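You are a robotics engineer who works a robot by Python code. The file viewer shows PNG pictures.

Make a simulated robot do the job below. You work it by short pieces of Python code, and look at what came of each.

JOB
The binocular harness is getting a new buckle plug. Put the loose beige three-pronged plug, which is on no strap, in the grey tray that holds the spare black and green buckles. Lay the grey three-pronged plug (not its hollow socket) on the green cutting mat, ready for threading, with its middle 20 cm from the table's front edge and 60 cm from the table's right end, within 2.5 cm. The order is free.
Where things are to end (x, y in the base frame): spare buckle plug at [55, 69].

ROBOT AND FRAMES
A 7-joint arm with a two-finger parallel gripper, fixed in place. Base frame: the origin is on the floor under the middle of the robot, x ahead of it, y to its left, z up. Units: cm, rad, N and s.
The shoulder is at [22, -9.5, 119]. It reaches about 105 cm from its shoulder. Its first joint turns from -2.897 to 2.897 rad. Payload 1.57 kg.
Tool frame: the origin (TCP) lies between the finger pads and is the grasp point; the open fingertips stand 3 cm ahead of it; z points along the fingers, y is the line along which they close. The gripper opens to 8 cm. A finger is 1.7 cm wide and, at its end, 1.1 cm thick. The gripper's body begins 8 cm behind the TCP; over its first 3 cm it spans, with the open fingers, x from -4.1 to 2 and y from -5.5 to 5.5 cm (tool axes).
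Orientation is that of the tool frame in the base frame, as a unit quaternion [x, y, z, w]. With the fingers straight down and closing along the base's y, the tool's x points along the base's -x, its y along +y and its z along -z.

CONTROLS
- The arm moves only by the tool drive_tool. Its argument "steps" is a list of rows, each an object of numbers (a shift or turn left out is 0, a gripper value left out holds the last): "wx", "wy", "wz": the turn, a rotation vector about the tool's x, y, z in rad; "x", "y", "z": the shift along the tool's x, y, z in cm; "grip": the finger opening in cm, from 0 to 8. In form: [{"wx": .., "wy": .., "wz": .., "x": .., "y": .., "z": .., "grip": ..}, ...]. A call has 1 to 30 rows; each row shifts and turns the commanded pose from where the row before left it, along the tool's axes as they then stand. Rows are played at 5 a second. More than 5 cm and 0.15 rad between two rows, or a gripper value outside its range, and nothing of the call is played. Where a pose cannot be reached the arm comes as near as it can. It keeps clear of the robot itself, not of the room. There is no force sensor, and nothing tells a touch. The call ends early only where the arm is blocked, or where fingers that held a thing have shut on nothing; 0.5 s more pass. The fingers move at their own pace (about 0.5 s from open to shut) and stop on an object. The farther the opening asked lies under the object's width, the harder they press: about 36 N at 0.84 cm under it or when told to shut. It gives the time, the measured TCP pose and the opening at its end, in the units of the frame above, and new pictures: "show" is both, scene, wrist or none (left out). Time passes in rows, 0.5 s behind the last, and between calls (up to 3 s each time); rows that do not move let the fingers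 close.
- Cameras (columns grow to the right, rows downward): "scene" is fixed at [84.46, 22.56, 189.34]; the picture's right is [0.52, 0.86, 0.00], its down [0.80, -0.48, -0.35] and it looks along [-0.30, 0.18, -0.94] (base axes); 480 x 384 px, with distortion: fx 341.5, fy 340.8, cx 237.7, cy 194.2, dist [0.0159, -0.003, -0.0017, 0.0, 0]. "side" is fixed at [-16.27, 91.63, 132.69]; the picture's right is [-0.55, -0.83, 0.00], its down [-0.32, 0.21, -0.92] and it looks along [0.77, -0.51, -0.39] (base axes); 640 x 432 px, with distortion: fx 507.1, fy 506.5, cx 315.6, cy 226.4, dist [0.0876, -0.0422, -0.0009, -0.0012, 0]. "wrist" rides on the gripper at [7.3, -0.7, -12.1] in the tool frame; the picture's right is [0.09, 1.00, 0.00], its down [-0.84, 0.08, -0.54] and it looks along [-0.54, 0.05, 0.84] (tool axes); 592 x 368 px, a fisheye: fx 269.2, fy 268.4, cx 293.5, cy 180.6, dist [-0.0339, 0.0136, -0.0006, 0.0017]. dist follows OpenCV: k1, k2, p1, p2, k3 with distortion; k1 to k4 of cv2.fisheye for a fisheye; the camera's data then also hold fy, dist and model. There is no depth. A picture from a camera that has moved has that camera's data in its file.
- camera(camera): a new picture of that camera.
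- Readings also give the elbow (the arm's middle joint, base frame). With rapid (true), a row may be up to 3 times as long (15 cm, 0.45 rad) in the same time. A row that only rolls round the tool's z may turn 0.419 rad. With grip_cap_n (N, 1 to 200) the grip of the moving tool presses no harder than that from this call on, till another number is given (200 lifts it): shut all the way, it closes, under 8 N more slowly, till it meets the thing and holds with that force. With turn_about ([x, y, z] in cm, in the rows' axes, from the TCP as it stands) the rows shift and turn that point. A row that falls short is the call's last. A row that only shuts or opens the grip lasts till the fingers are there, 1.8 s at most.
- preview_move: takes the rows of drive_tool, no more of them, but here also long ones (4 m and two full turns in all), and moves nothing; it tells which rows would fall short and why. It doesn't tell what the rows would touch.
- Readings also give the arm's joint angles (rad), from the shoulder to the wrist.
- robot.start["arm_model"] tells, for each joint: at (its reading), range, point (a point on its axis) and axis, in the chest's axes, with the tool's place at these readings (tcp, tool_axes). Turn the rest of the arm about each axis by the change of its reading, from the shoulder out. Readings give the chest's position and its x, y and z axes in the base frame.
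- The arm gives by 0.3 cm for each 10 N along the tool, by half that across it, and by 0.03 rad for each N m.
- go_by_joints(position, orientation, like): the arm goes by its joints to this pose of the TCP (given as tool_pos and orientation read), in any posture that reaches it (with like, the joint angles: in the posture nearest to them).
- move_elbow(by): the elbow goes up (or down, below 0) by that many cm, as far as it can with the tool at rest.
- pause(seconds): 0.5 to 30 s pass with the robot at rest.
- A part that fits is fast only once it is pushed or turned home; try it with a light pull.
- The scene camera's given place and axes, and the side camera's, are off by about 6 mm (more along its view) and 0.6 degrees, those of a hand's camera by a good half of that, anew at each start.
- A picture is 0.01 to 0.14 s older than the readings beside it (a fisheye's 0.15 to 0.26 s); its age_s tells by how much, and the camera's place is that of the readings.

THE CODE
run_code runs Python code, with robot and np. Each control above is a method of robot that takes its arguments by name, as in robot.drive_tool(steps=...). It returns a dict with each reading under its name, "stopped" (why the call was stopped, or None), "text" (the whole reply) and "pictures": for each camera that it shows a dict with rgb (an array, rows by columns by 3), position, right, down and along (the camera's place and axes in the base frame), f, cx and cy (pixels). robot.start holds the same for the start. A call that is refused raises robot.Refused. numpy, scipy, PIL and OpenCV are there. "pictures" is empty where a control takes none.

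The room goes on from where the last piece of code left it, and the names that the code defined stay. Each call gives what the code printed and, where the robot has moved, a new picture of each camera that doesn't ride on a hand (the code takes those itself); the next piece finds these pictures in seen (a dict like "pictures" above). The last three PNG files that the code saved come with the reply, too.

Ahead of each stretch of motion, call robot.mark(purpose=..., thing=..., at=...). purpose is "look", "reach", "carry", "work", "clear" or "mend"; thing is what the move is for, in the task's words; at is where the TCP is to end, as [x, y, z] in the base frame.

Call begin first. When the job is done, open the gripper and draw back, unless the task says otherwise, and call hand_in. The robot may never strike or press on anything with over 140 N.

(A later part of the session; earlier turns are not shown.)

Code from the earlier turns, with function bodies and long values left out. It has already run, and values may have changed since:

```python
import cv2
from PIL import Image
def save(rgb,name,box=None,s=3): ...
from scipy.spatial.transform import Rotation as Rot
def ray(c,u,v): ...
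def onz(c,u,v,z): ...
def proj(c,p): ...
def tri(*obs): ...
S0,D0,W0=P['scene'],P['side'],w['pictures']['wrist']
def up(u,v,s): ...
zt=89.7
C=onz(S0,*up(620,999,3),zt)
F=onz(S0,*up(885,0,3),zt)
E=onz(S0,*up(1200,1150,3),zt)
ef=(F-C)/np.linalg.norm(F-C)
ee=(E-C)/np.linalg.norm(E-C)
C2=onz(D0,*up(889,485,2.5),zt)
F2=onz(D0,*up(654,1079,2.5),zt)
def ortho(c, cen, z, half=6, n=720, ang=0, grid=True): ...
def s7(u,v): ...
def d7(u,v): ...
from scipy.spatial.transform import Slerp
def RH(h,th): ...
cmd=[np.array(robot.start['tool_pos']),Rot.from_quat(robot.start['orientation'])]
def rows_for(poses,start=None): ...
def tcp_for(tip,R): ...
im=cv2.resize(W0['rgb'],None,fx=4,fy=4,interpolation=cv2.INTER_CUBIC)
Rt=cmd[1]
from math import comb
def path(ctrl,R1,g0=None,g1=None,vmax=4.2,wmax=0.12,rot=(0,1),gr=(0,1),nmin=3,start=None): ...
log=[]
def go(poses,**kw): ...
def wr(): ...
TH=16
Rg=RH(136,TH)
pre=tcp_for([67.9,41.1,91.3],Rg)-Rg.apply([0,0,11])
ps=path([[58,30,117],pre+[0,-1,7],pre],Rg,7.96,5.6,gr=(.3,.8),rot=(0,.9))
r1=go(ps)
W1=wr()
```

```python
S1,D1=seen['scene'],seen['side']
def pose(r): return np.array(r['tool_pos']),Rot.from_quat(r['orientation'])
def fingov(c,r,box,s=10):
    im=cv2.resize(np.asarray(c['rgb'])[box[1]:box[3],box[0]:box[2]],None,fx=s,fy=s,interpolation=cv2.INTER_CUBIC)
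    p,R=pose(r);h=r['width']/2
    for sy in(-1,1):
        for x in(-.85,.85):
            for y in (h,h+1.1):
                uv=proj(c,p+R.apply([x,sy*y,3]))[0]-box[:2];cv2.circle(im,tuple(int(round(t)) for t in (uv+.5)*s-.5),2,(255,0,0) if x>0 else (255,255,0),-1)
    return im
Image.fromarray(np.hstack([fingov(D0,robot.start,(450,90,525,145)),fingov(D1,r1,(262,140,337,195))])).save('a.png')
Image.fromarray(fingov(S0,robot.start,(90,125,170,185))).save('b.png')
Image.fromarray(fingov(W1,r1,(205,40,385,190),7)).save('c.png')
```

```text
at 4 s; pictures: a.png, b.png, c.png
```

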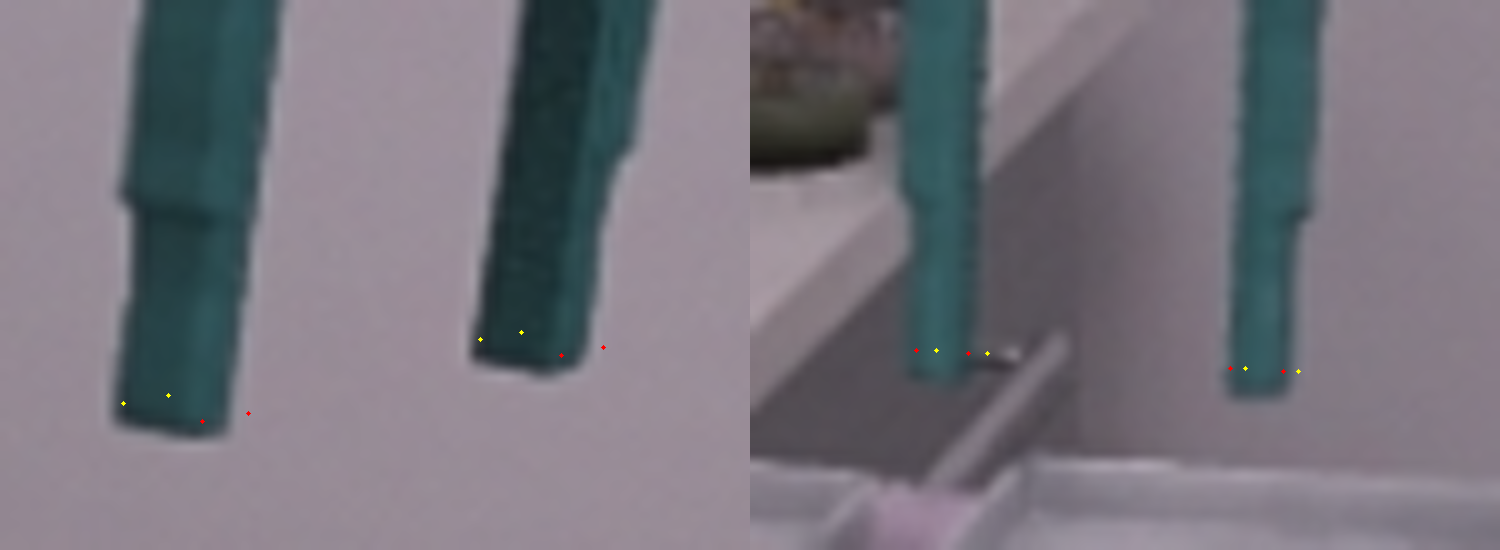

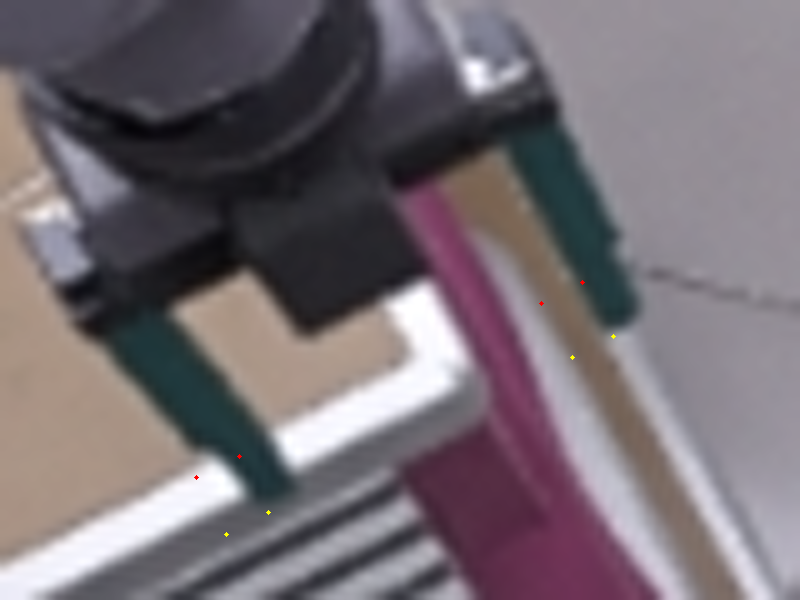

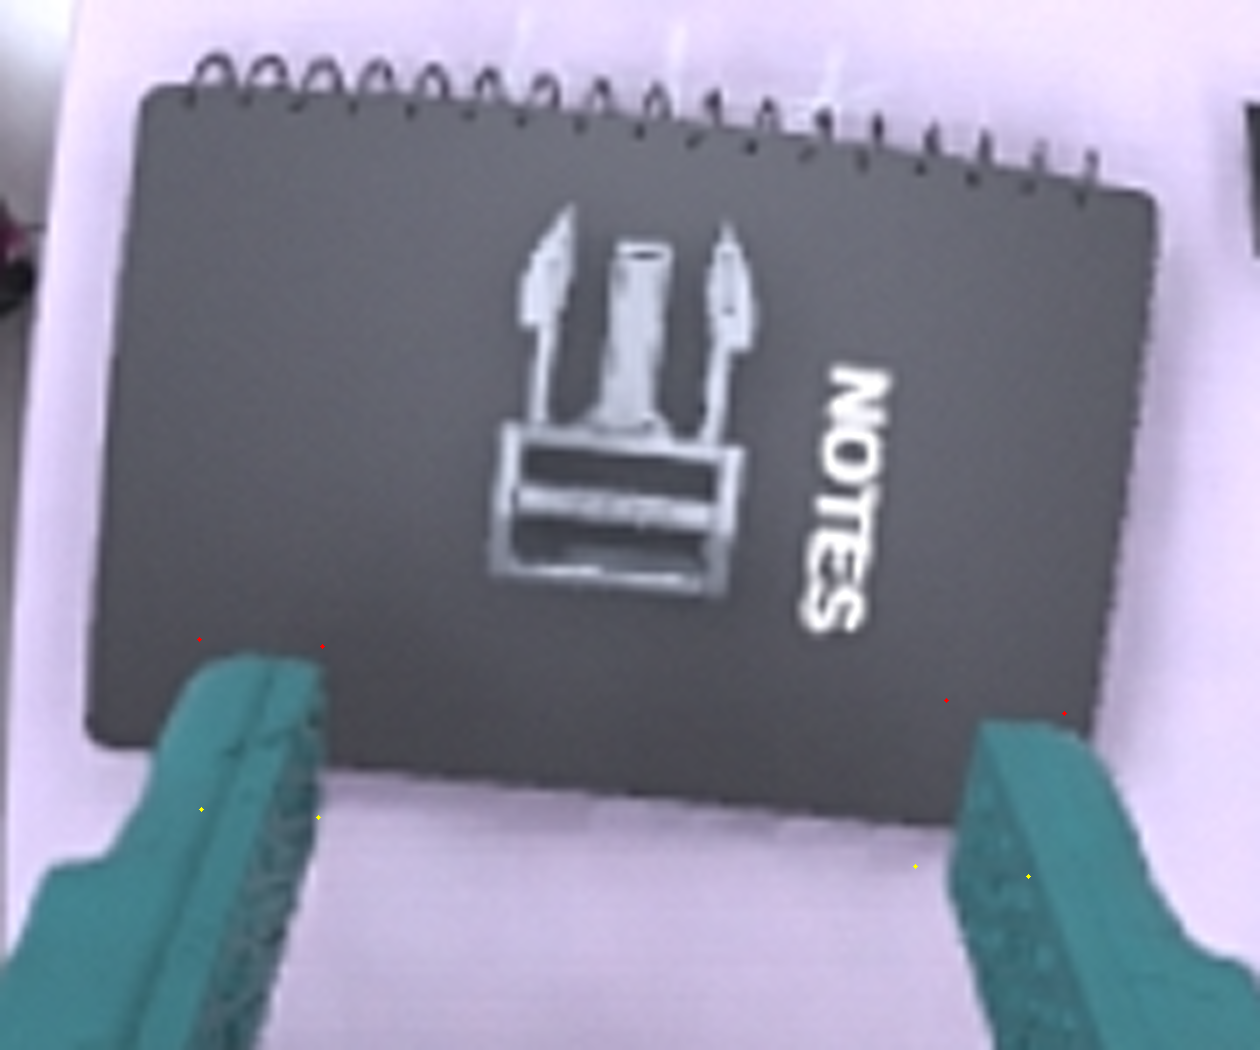

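```python
from scipy.optimize import least_squares
views={'S':(S0,0),'D':(D0,1),'W0':(W0,2),'W1':(W1,2)}
def corr(c,e):
    A=np.array([c['right'],c['down'],c['along']],float).T
    B=A@Rot.from_rotvec(e[3:]).as_matrix()
    d=dict(c);d['position']=np.array(c['position'])+A@e[:3];d['right'],d['down'],d['along']=B.T
    return d
def cr(u,v,s,x0=0,y0=0): a,b=up(u,v,s);return a+x0,b+y0
w7=lambda u,v:cr(u,v,7,205,40); w25=lambda u,v:cr(u,v,2.5); w04=lambda u,v:cr(u+500,v+400,4)
pts={
'nb1':{'S':s7(283,340),'D':d7(1072,390),'W1':w7(88,742),'W0':w04(912,478)},
'nb2':{'S':s7(625,428),'D':d7(612,355),'W0':w04(1040,624)},
'nb3':{'S':s7(670,203),'D':d7(522,473),'W1':w7(1156,195)},
'nb4':{'S':s7(338,125),'D':d7(1025,515),'W1':w7(143,88)},
'txt':{'S':s7(552,297),'D':d7(703,418),'W1':w7(846,500)},
'green':{'S':s7(397,722),'W1':w25(713,667),'W0':w04(770,683)},
'socket':{'S':s7(530,678),'W1':w25(818,625)},
'blk':{'S':s7(783,207),'D':d7(352,516),'W1':w25(1021,167)},
'scrap':{'S':s7(871,114),'D':d7(185,582),'W1':w25(1086,80),'W0':w04(1312,543)},
'chalk':{'S':s7(1111,238),'D':cr(404,602,2.5),'W1':w25(1244,198)},
'corner':{'S':s7(77,966),'D':d7(1228,172),'W0':w04(511,660)},
'mat':{'S':cr(22,772,7,260,70),'D':d7(803,737),'W0':w04(1310,272)},
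'label':{'S':s7(1043,452),'D':d7(72,346),'W1':w25(1209,383)},
't3':{'S':s7(613,583),'D':d7(650,262),'W1':w25(887,551),'W0':w04(948,692)},
}
def tp(r,x,sy,dy=0): p,R=pose(r);return p+R.apply([x,sy*(r['width']/2+dy),3])
known=[]
for r,off in((robot.start,(-1.3,1.8)),(r1,(-0.5,2.7))):
    for sy in(-1,1):
        q=tp(r,0,sy,.5);known.append(('D',q,proj(D0,q)[0]+off,0.6))
for sy,off in((-1,(2.6,-2.7)),(1,(3.0,-2.6))):
    q=tp(robot.start,-.85,sy,.5);known.append(('S',q,proj(S0,q)[0]+off,0.7))
for x,sy,a,b in((.85,-1,(420,133),(324,663)),(-.85,-1,(424,226),(320,820)),(.85,1,(958,180),(983,721)),(-.85,1,(937,268),(948,876))):
    known.append(('W0',tp(robot.start,x,sy),np.array(w04(*a)),1.5));known.append(('W1',tp(r1,x,sy),np.array(w7(*b)),1.5))
def BA(verbose=True):
    names=list(pts)
    x0=np.r_[np.zeros(18),np.concatenate([tri(*[(views[k][0],*uv) for k,uv in pts[n].items()])[0] for n in names])]
    sig=np.r_[[.5,.5,.9],[.008]*3,[.5,.5,.9],[.008]*3,[.28,.28,.45],[.005]*3]
    def res(x):
        cs={k:corr(c,x[6*i:6*i+6]) for k,(c,i) in views.items()}
        o=[x[:18]/sig]
        for j,n in enumerate(names):
            for k,uv in pts[n].items(): o.append((proj(cs[k],x[18+3*j:21+3*j])[0]-uv)/(.5 if k in 'SD' else .8))
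        for k,q,uv,s in known: o.append((proj(cs[k],q)[0]-uv)/s)
        return np.concatenate(o)
    f=least_squares(res,x0,loss='soft_l1',f_scale=2);x=f.x
    sd=np.sqrt(np.diag(np.linalg.inv(f.jac.T@f.jac)))
    E=x[:18].reshape(3,6)
    print('rms',np.sqrt(np.mean(f.fun**2)));print(np.c_[E[:,:3],np.degrees(E[:,3:])])
    for j,n in enumerate(names): print(n,x[18+3*j:21+3*j],sd[18+3*j:21+3*j])
    return E
EE=BA()
W1c,Sc,Dc=corr(W1,EE[2]),corr(S0,EE[0]),corr(D0,EE[1])
Image.fromarray(np.hstack([ortho(c,[67.5,41.3],92.1,5,500) for c in (Sc,Dc,W1c)])).save('a.png')
save(D0['rgb'],'b.png',(180,335,235,380),20)
```

```text
rms 0.5401612071775016
[[-0.21  0.23 -0.94 -0.17 -0.08 -0.46]
 [-0.16 -0.11  0.14  0.21  0.19  0.24]
 [-0.26 -0.27  0.63 -0.36  0.36 -0.19]]
nb1 [66.4  32.22 90.98] [0.08 0.08 0.14]
nb2 [76.88 42.63 91.  ] [0.14 0.12 0.16]
nb3 [69.81 49.45 91.19] [0.09 0.09 0.15]
nb4 [59.51 38.99 91.06] [0.09 0.09 0.13]
txt [70.66 42.92 91.11] [0.08 0.08 0.15]
green [82.11 28.25 91.01] [0.13 0.11 0.24]
socket [83.29 33.69 91.26] [0.14 0.1  0.29]
blk [72.29 53.81 90.01] [0.1  0.1  0.16]
scrap [70.78 59.59 90.08] [0.11 0.11 0.16]
chalk [80.51 65.07 90.41] [0.13 0.13 0.17]
corner [83.43 12.95 89.65] [0.16 0.13 0.21]
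mat [53.22 50.15 90.03] [0.12 0.12 0.14]
label [86.48 56.72 91.36] [0.14 0.11 0.18]
t3 [81.92 38.42 91.79] [0.11 0.08 0.17]
at 4 s; pictures: a.png, b.png
```

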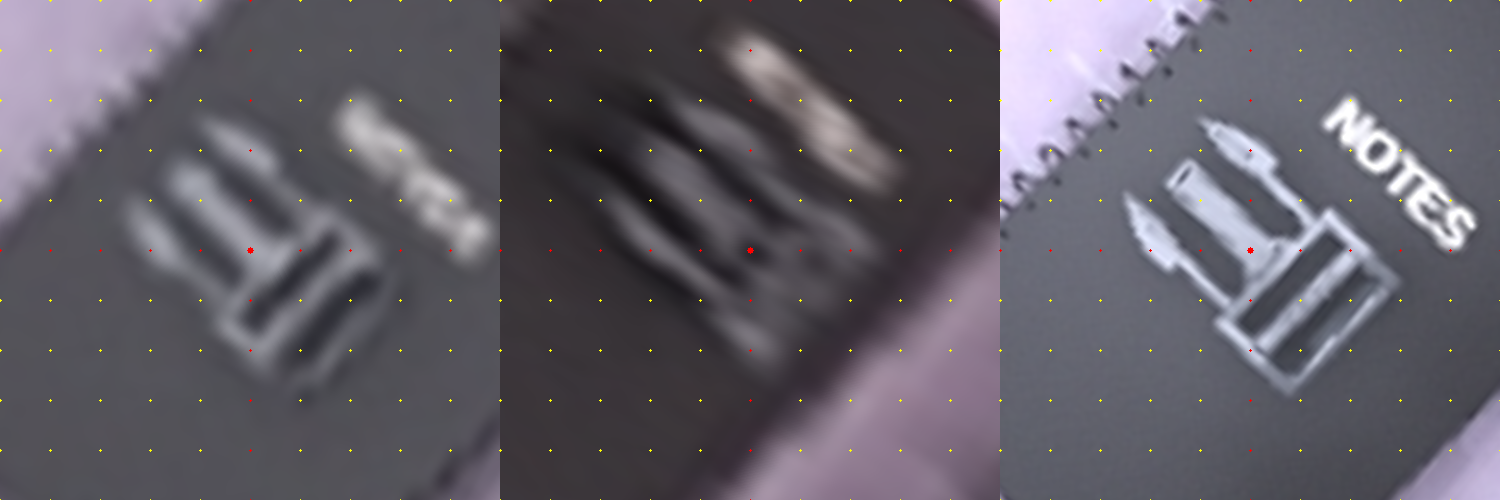

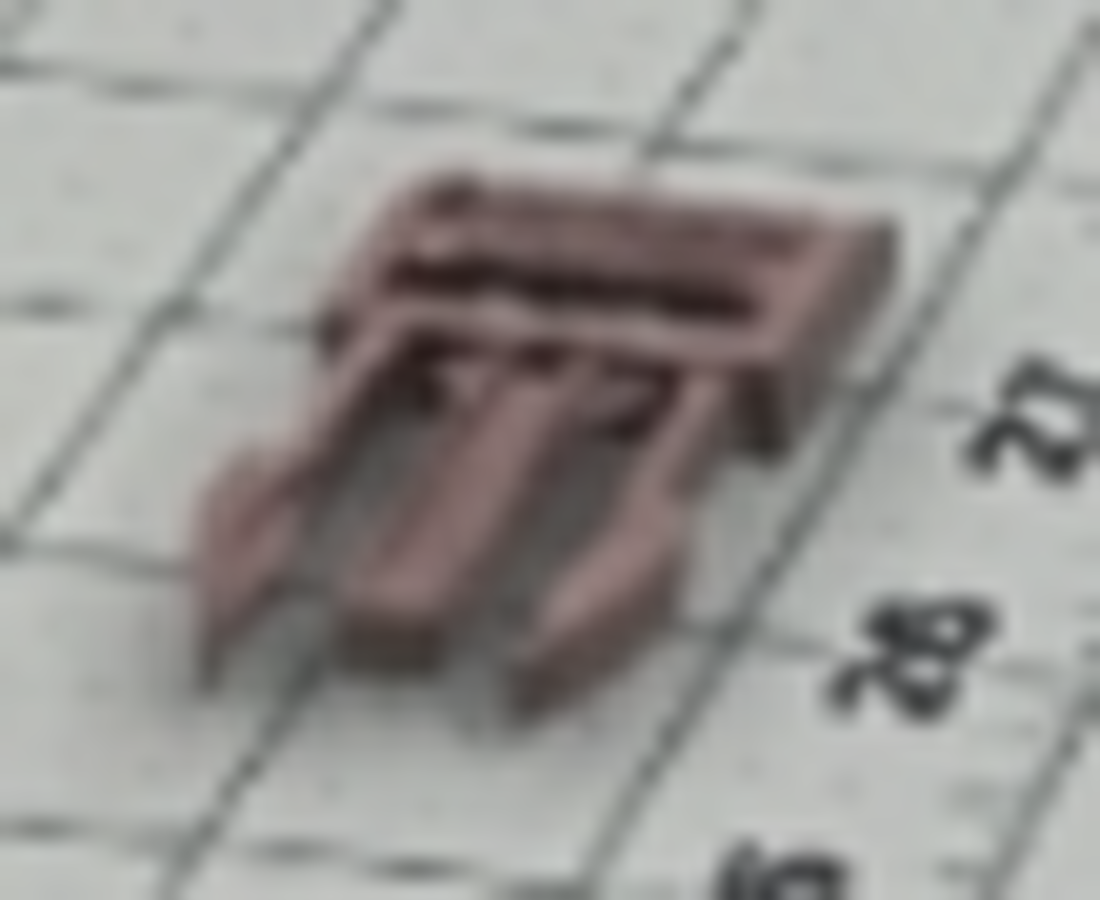

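```python
Rg=RH(135,TH)
g=tcp_for([68.43,40.45,91.52],Rg)
robot.mark(purpose='reach',thing='grey three-pronged plug',at=[float(v) for v in g])
r2=go(path([g-Rg.apply([0,0,5]),g],Rg,vmax=2.4));W2=wr();W2c=corr(W2,EE[2])
D2=robot.camera(camera='side')['pictures']['side']
save(W2['rgb'],'a.png',None,2.5)
Image.fromarray(fingov(W2c,r2,(205,40,385,190),7)).save('b.png')
Image.fromarray(np.hstack([ortho(c,[68,41],91.1,8,640,ang=45) for c in (W1c,W2c)])).save('c.png')
```

```text
time_s: 5.4
tool_pos: [69.17, 39.81, 95.12]
orientation: [0.376, 0.916, 0.051, -0.132]
width: 5.51
joint angles: [-0.745, 0.958, -0.045, 1.381, 0.148, 1.023, 0.939]
elbow: [50.1, 16.06, 140.66]
joints allow a turn about the tool's z of: [3.316, -4.712]
chest position: [22.1, 0.01, 118.9]
chest axes: [[1.0, -0.0001, -0.0008], [0.0001, 1.0, -0.0001], [0.0008, 0.0001, 1.0]]
stopped None err [ 0.16 -0.06  0.72] [ 0.44  0.26 -0.3 ]
at 5 s; pictures: scene, side, a.png, b.png, c.png
```

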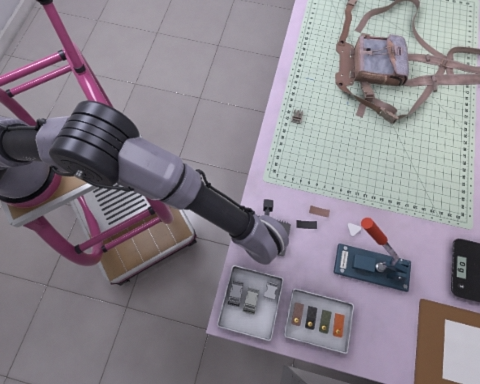

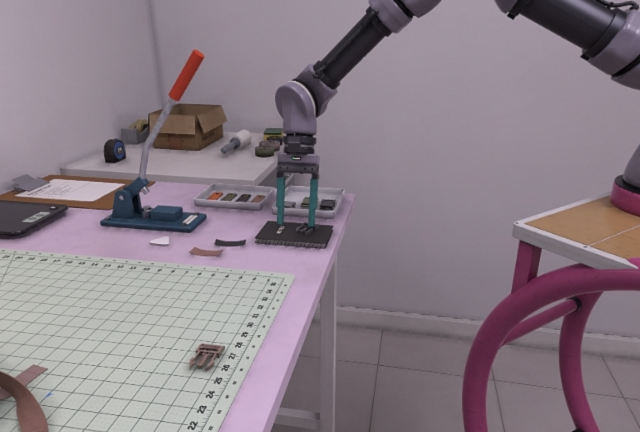

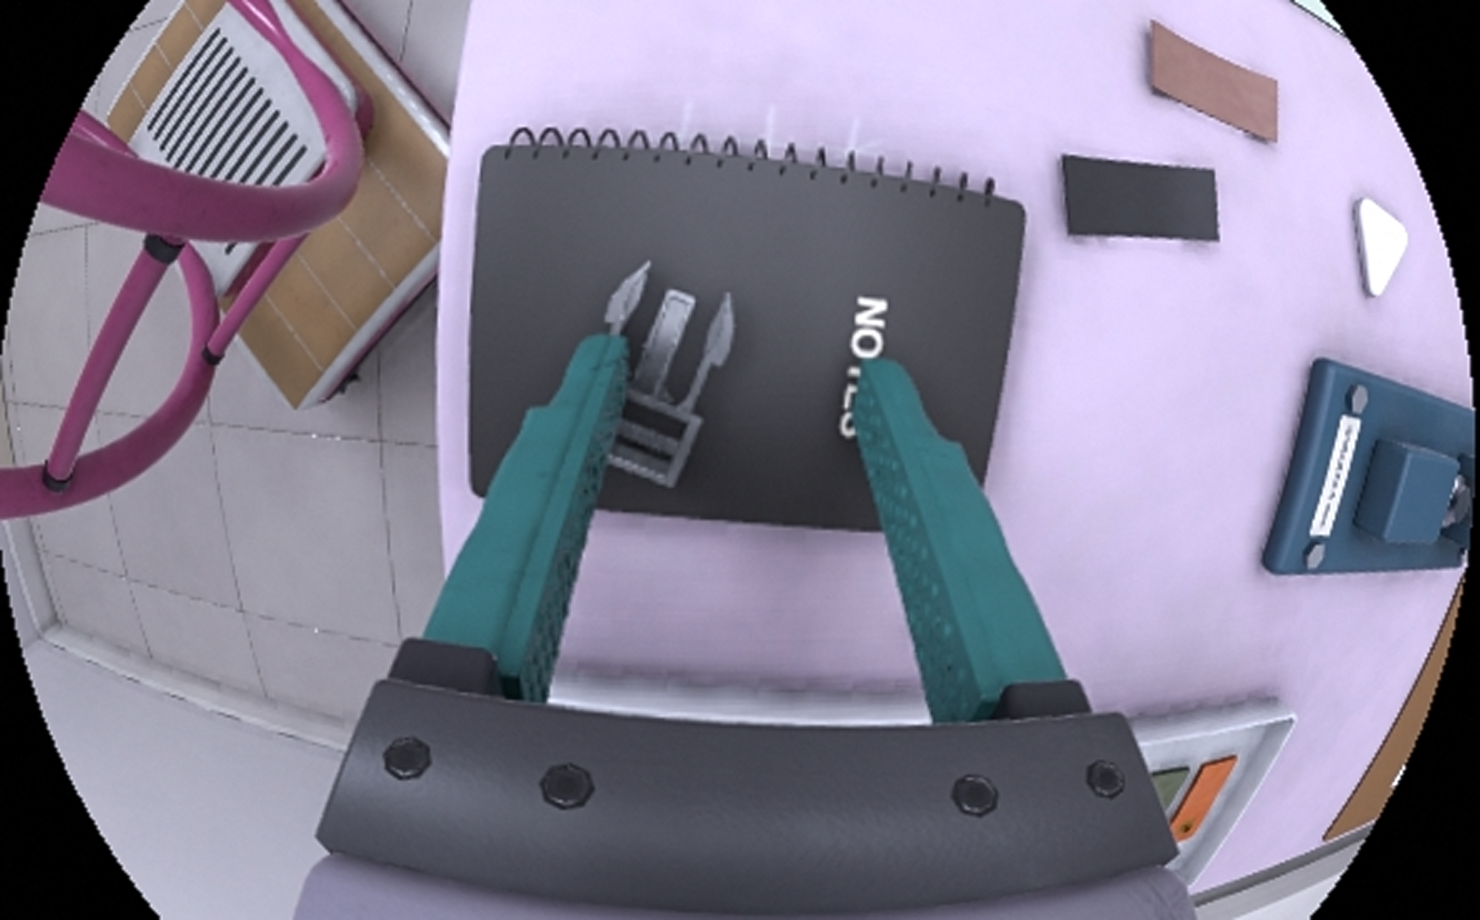

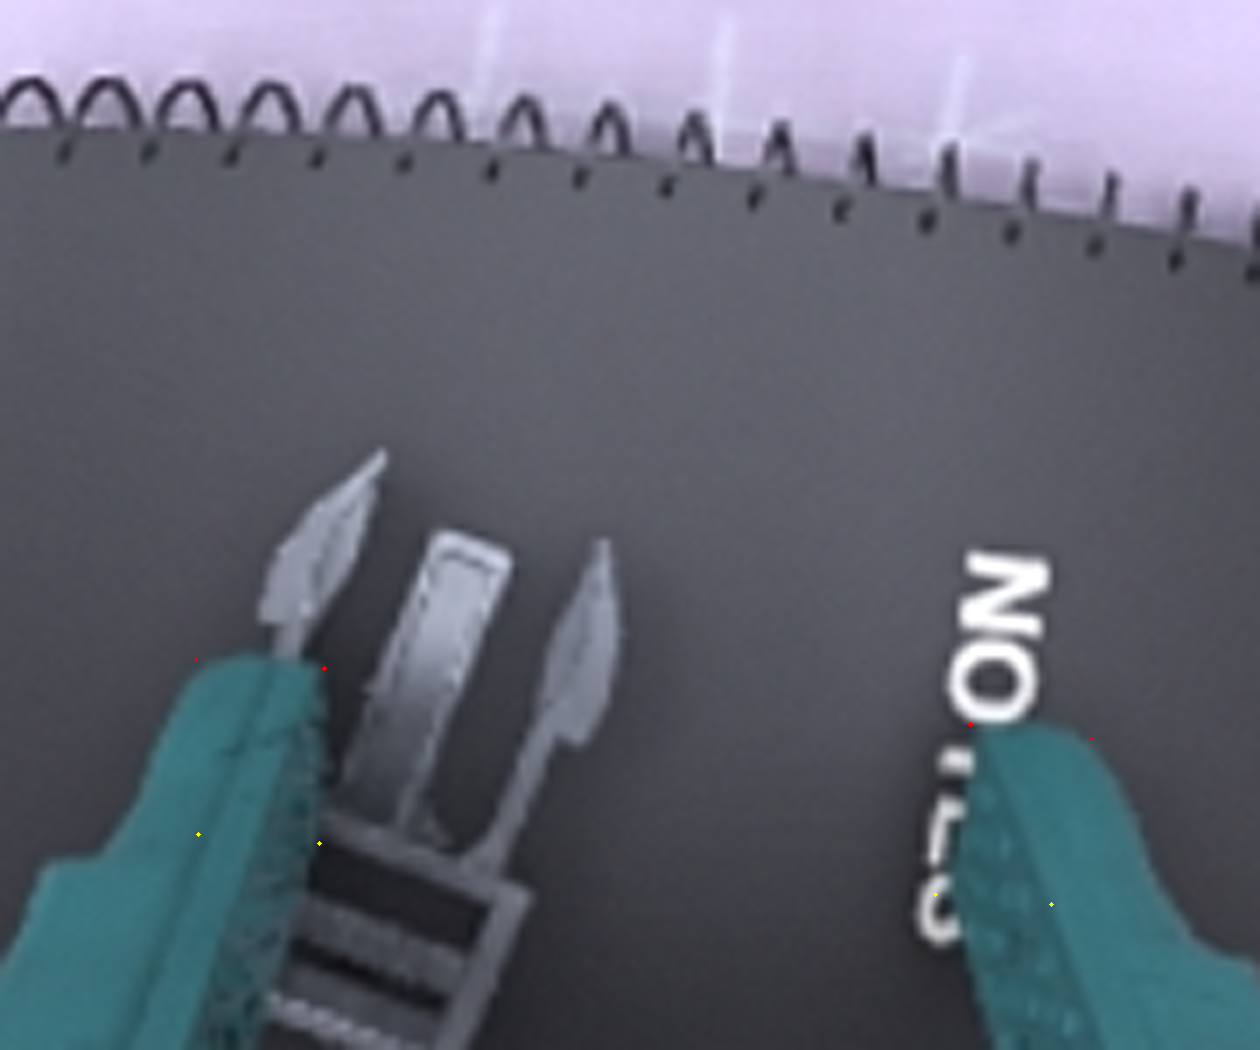

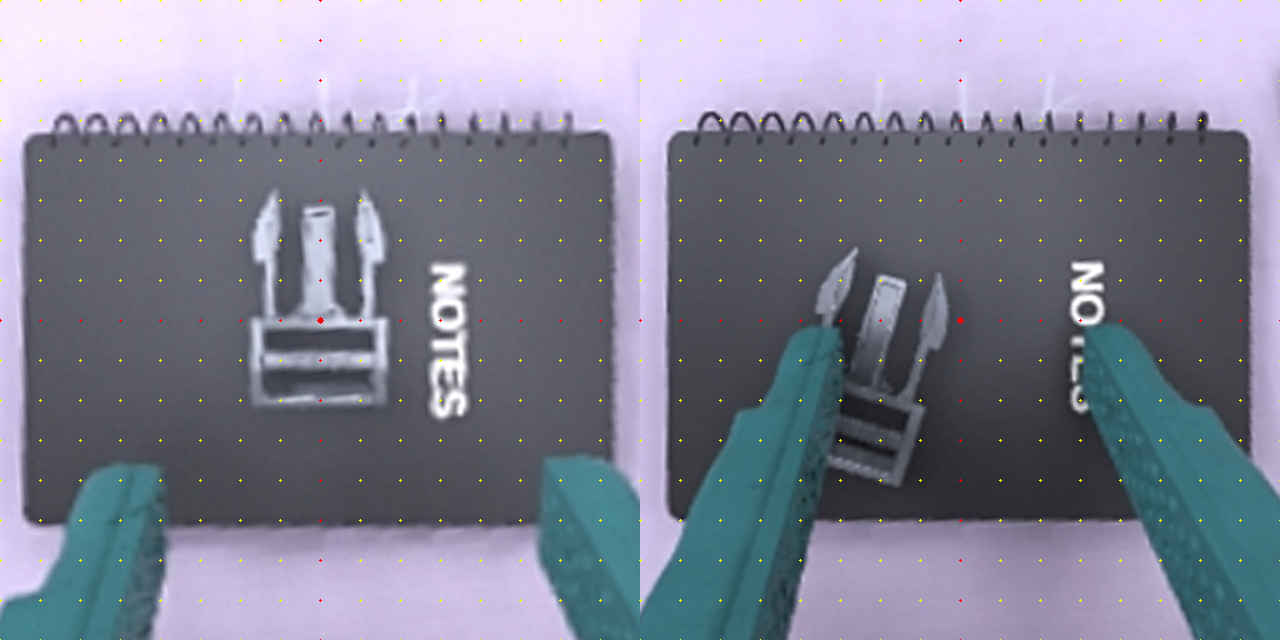

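```python
u=cmd[0]-Rg.apply([0,0,2.8])
robot.mark(purpose='mend',thing='grey three-pronged plug',at=[float(v) for v in u])
r3=go(path([u],Rg,vmax=1.5));W3=wr();W3c=corr(W3,EE[2])
save(W3['rgb'],'a.png',None,2.5)
Image.fromarray(np.hstack([ortho(c,[67.5,38.5],92.0,5,700,ang=45) for c in (W2c,W3c)])).save('c.png')
```

```text
time_s: 6.5
tool_pos: [69.41, 39.31, 97.04]
orientation: [0.377, 0.916, 0.054, -0.129]
width: 5.51
joint angles: [-0.738, 0.923, -0.051, 1.396, 0.141, 1.037, 0.935]
elbow: [49.79, 15.21, 142.17]
joints allow a turn about the tool's z of: [3.316, -4.712]
chest position: [22.13, 0.06, 118.89]
chest axes: [[1.0, 0.0001, -0.001], [-0.0001, 1.0, -0.0005], [0.001, 0.0005, 1.0]]
stopped None err [-0.15 -0.01 -0.06] [-0.02  0.07 -0.26]
at 6 s; pictures: scene, side, a.png, c.png
```

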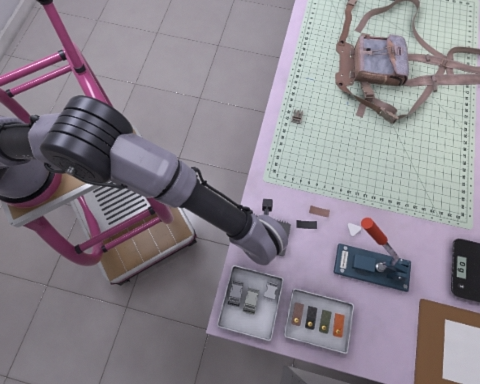

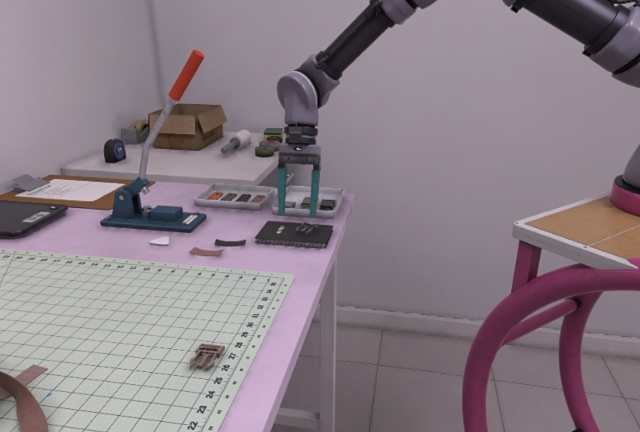

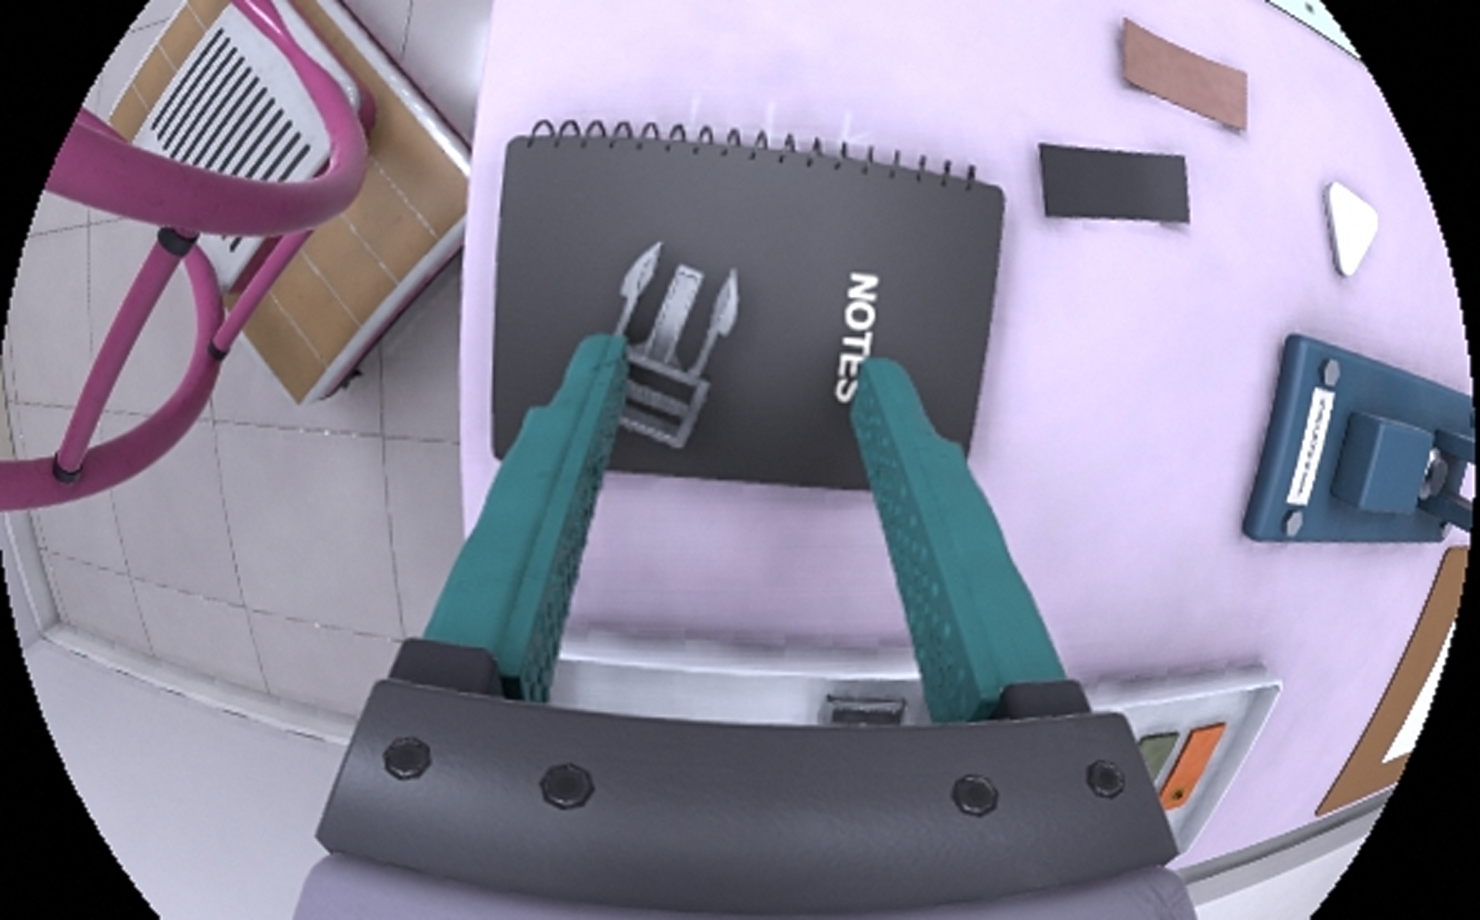

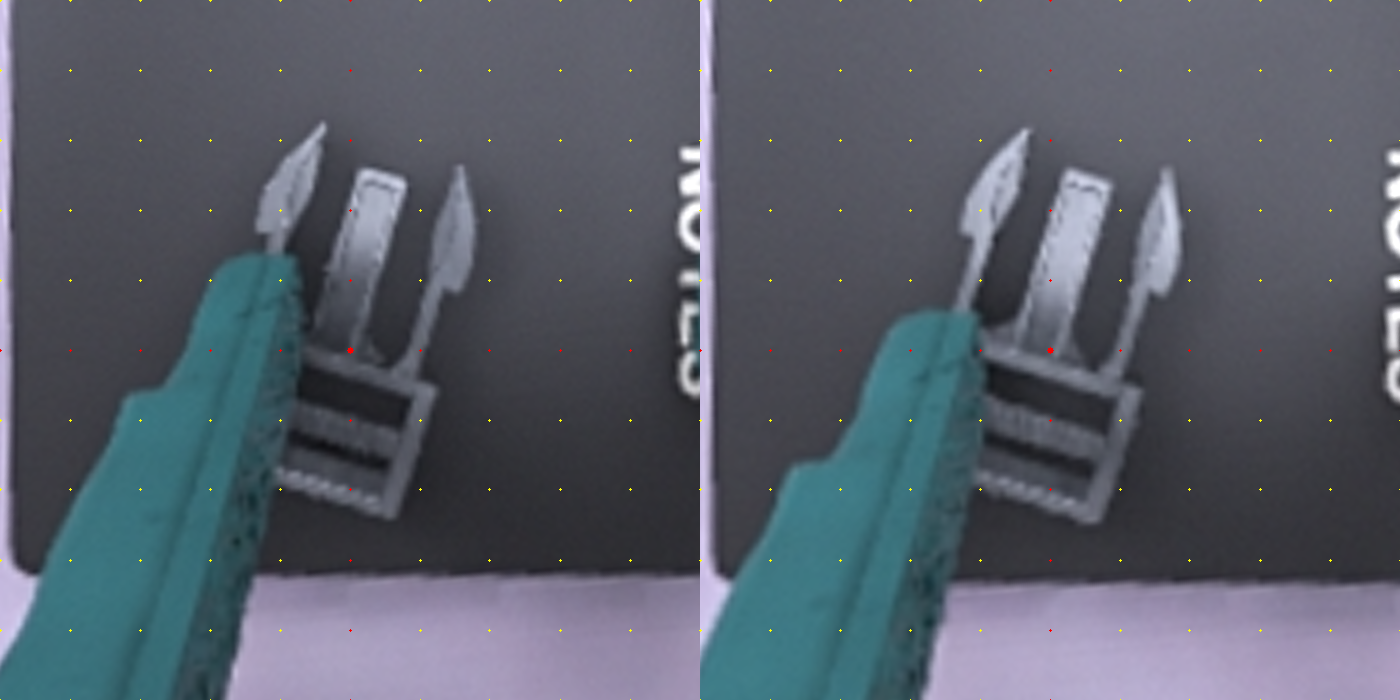

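```python
Rg=RH(118,TH)
g=tcp_for([67.70,37.64,91.5],Rg)
robot.mark(purpose='reach',thing='grey three-pronged plug',at=[float(v) for v in g])
a=g-Rg.apply([0,0,3.0])
r4=go(path([a,a,g],Rg,vmax=1.2,rot=(0,.6)));W4=wr();W4c=corr(W4,EE[2])
save(W4['rgb'],'a.png',None,2.5)
Image.fromarray(ortho(W4c,[67.7,37.64],92.0,5,700,ang=28)).save('c.png')
```

```text
time_s: 8.1
tool_pos: [68.05, 37.09, 94.49]
orientation: [0.509, 0.849, 0.073, -0.122]
width: 5.5
joint angles: [-0.754, 0.888, -0.086, 1.569, 0.339, 0.817, 1.141]
elbow: [48.78, 14.96, 143.35]
joints allow a turn about the tool's z of: [2.618, -5.061]
chest position: [22.13, 0.05, 118.89]
chest axes: [[1.0, -0.0001, -0.001], [0.0001, 1.0, -0.0004], [0.001, 0.0004, 1.0]]
stopped None err [-0.04  0.18  0.11] [ 0.05  0.35 -0.11]
at 8 s; pictures: scene, side, a.png, c.png
```

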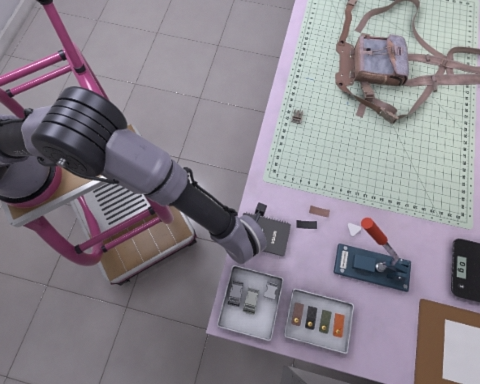

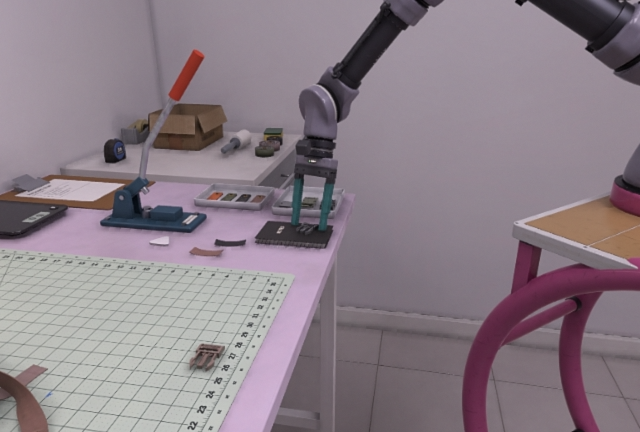

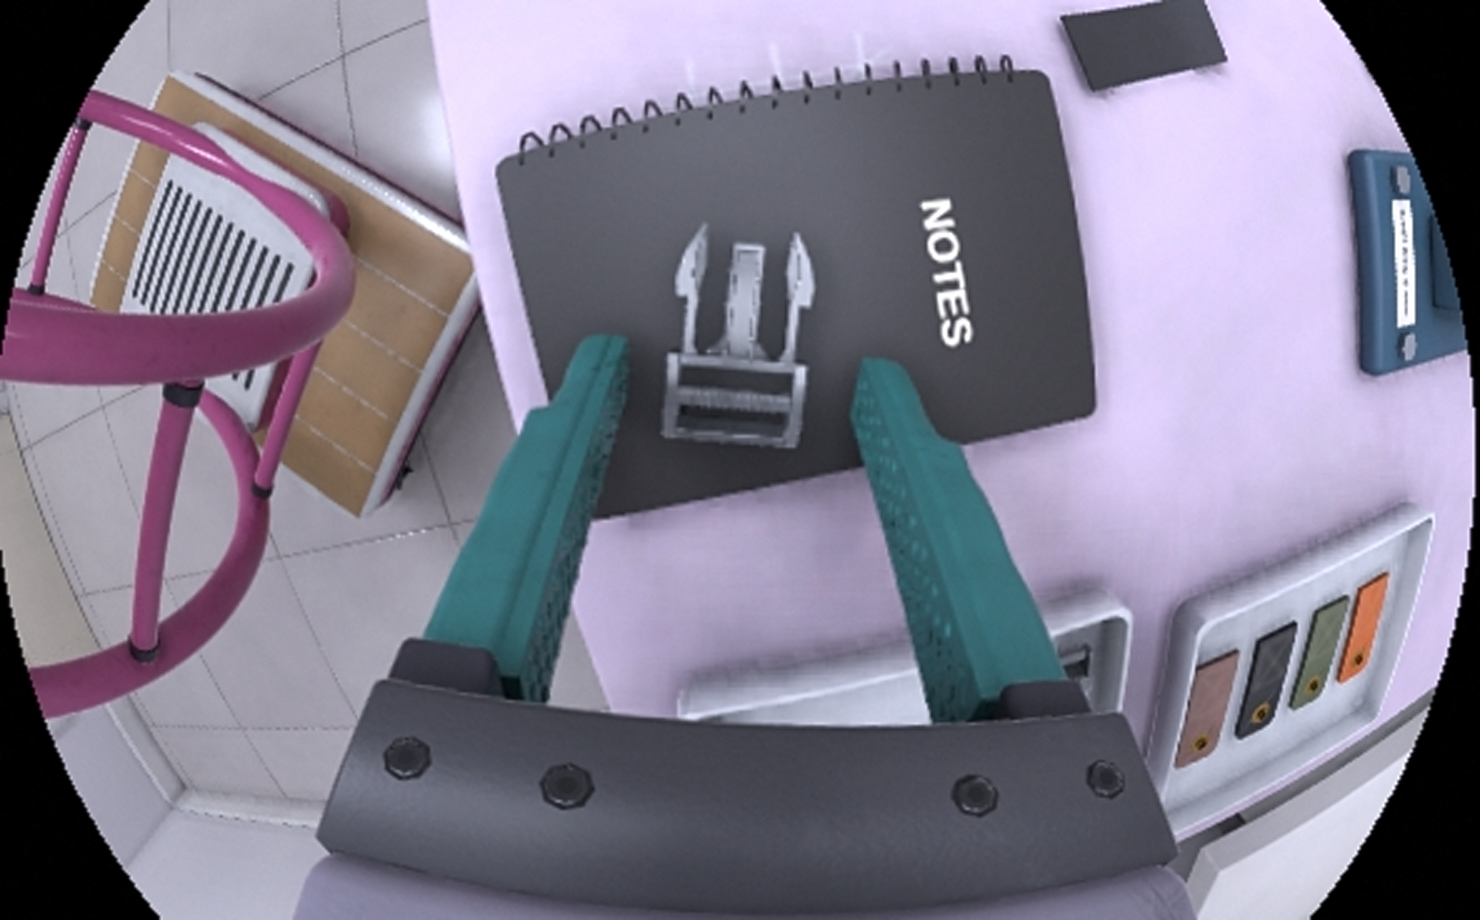

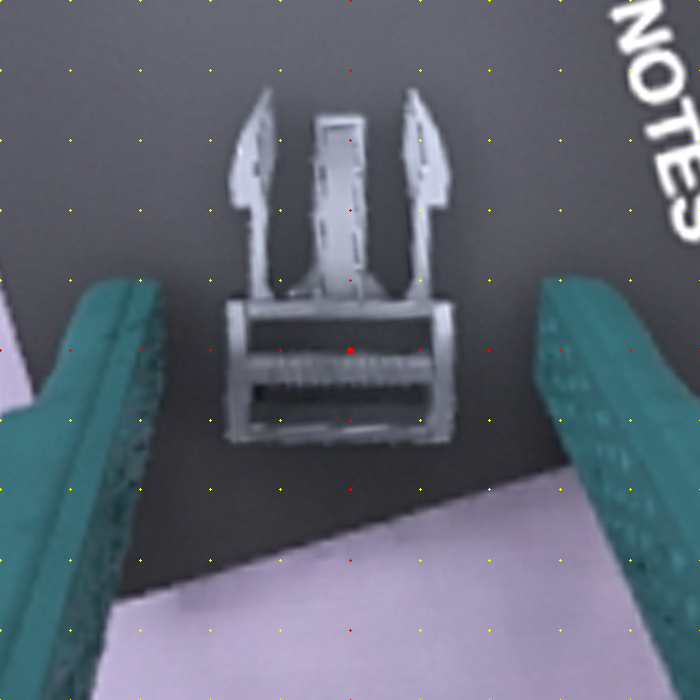

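```python
g=cmd[0]+np.array([0.0,-0.17,-0.2])
robot.mark(purpose='reach',thing='grey three-pronged plug',at=[float(v) for v in g])
r5=go([(g,Rg,4.6),(g,Rg,0.)],grip_cap_n=15);W5=wr();W5c=corr(W5,EE[2])
save(W5['rgb'],'a.png',None,2.5)
Image.fromarray(ortho(W5c,[67.7,37.64],92.0,5,700,ang=28)).save('c.png')
zt=89.85
C=onz(Sc,*s7(77,966),zt);F=onz(Sc,*up(885,0,3),zt);E=onz(Sc,*s7(880,1189),zt)
ef=(F-C)/np.linalg.norm(F-C);ee=np.array([ef[1],-ef[0],0]);print(C,ef,(E-C)/np.linalg.norm(E-C),'target',C+60*ef+20*ee)
```

```text
time_s: 9.7
tool_pos: [68.03, 36.88, 94.29]
orientation: [0.51, 0.849, 0.073, -0.12]
width: 3.27
joint angles: [-0.754, 0.887, -0.087, 1.574, 0.339, 0.81, 1.143]
elbow: [48.32, 14.98, 143.3]
joints allow a turn about the tool's z of: [2.618, -5.061]
chest position: [22.11, 0.04, 118.89]
chest axes: [[1.0, 0.0, -0.0009], [0.0, 1.0, -0.0003], [0.0009, 0.0003, 1.0]]
stopped None err [-0.06  0.14  0.11] [-0.09  0.14 -0.02]
[83.44 12.94 89.85] [-0.71  0.71  0.  ] [0.71 0.71 0.  ] target [55.11 69.49 89.85]
at 10 s; pictures: scene, side, a.png, c.png
```

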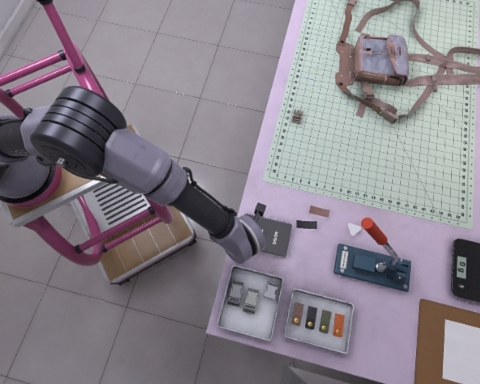

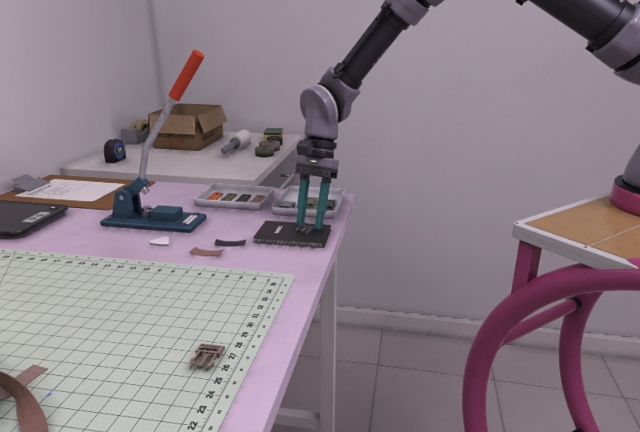

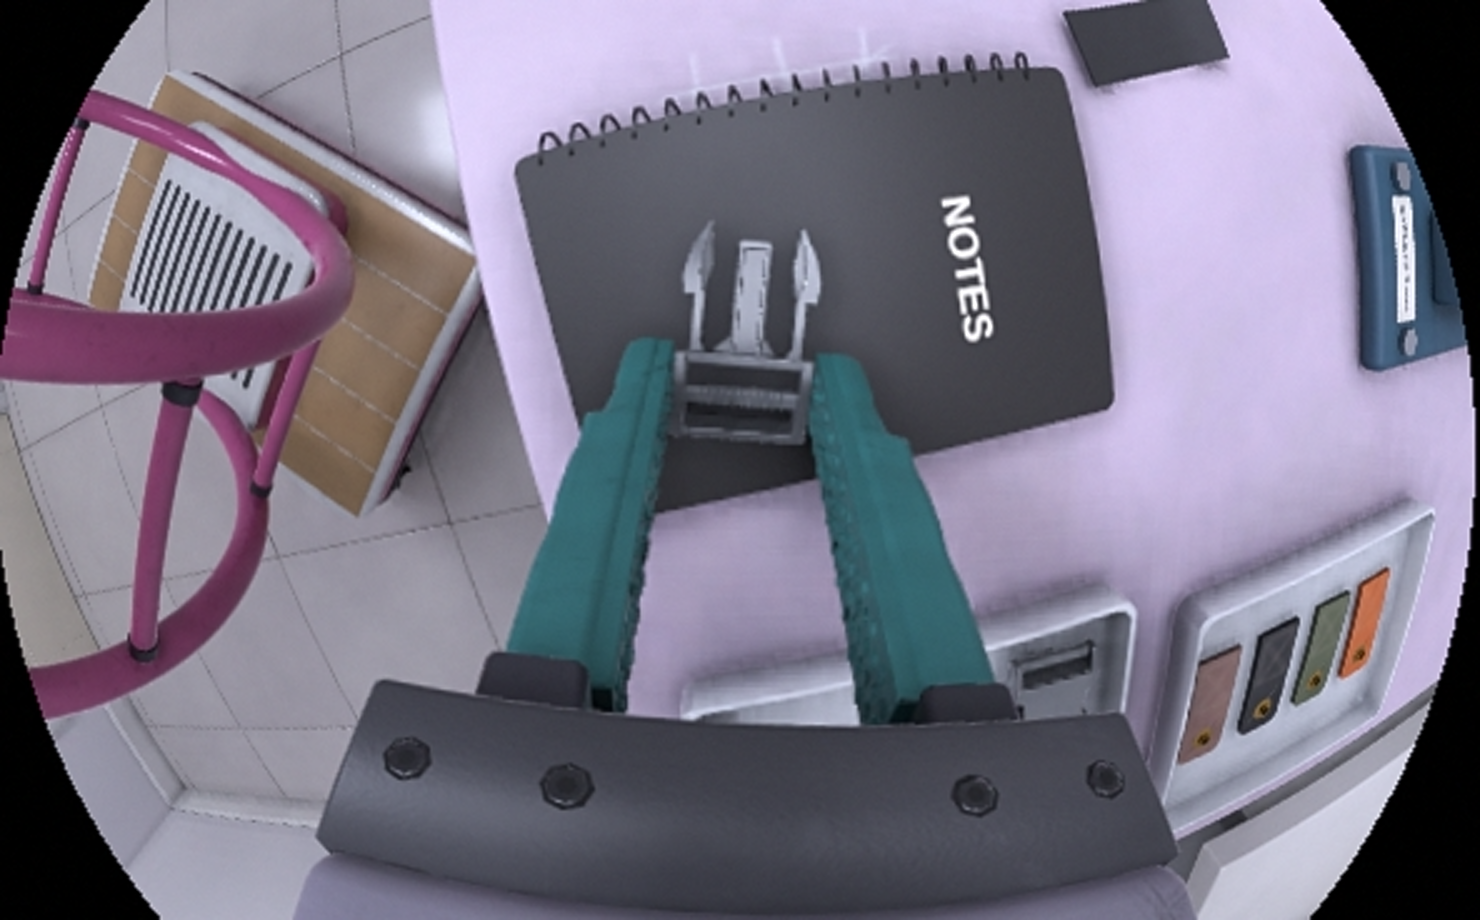

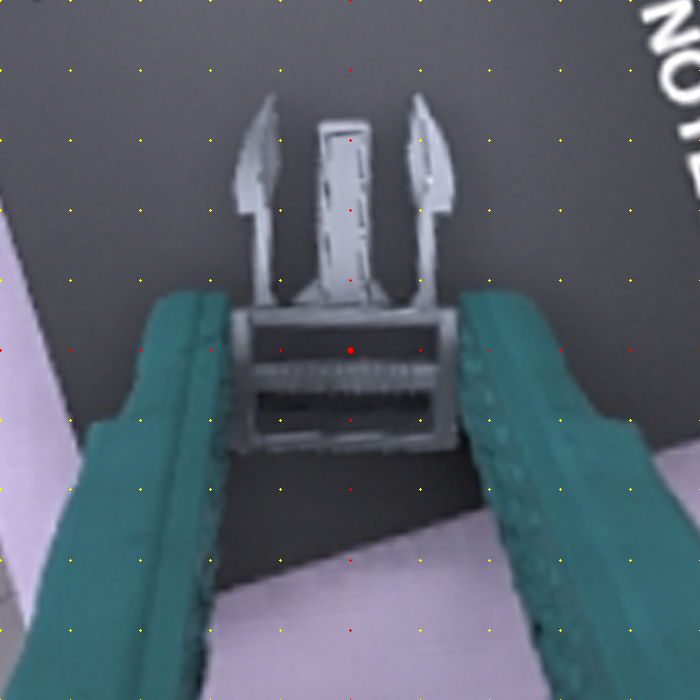

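```python
pl=np.array([56.0,67.6,93.4]);ab=pl+[0,0,2.5]
ps=path([cmd[0]+[0,0,10],ab+[0,0,7],ab],Rg,vmax=3.8)
print(len(ps),robot.preview_move(steps=rows_for(ps+[(pl,Rg)]))['text'])
robot.mark(purpose='carry',thing='grey three-pronged plug',at=[float(v) for v in pl])
r6=go(ps);W6=wr();W6c=corr(W6,EE[2])
save(W6['rgb'],'a.png',None,2.5)
Image.fromarray(ortho(W6c,[55,69],90.2,20,1000,ang=45,grid=False)).save('c.png')
```

```text
13 every row is in reach
time_s: 13.4
tool_pos: [55.97, 67.55, 96.17]
orientation: [0.51, 0.849, 0.072, -0.12]
width: 3.28
joint angles: [-1.157, 1.288, -0.211, 0.646, 0.129, 1.283, 1.637]
elbow: [39.83, 29.54, 127.19]
joints allow a turn about the tool's z of: [1.571, -4.887]
chest position: [22.23, 0.14, 118.92]
chest axes: [[1.0, 0.0, -0.0009], [0.0, 1.0, -0.0011], [0.0009, 0.0011, 1.0]]
stopped None err [-0.03 -0.05  0.27] [ 0.01  0.09 -0.01]
at 13 s; pictures: scene, side, a.png, c.png
```

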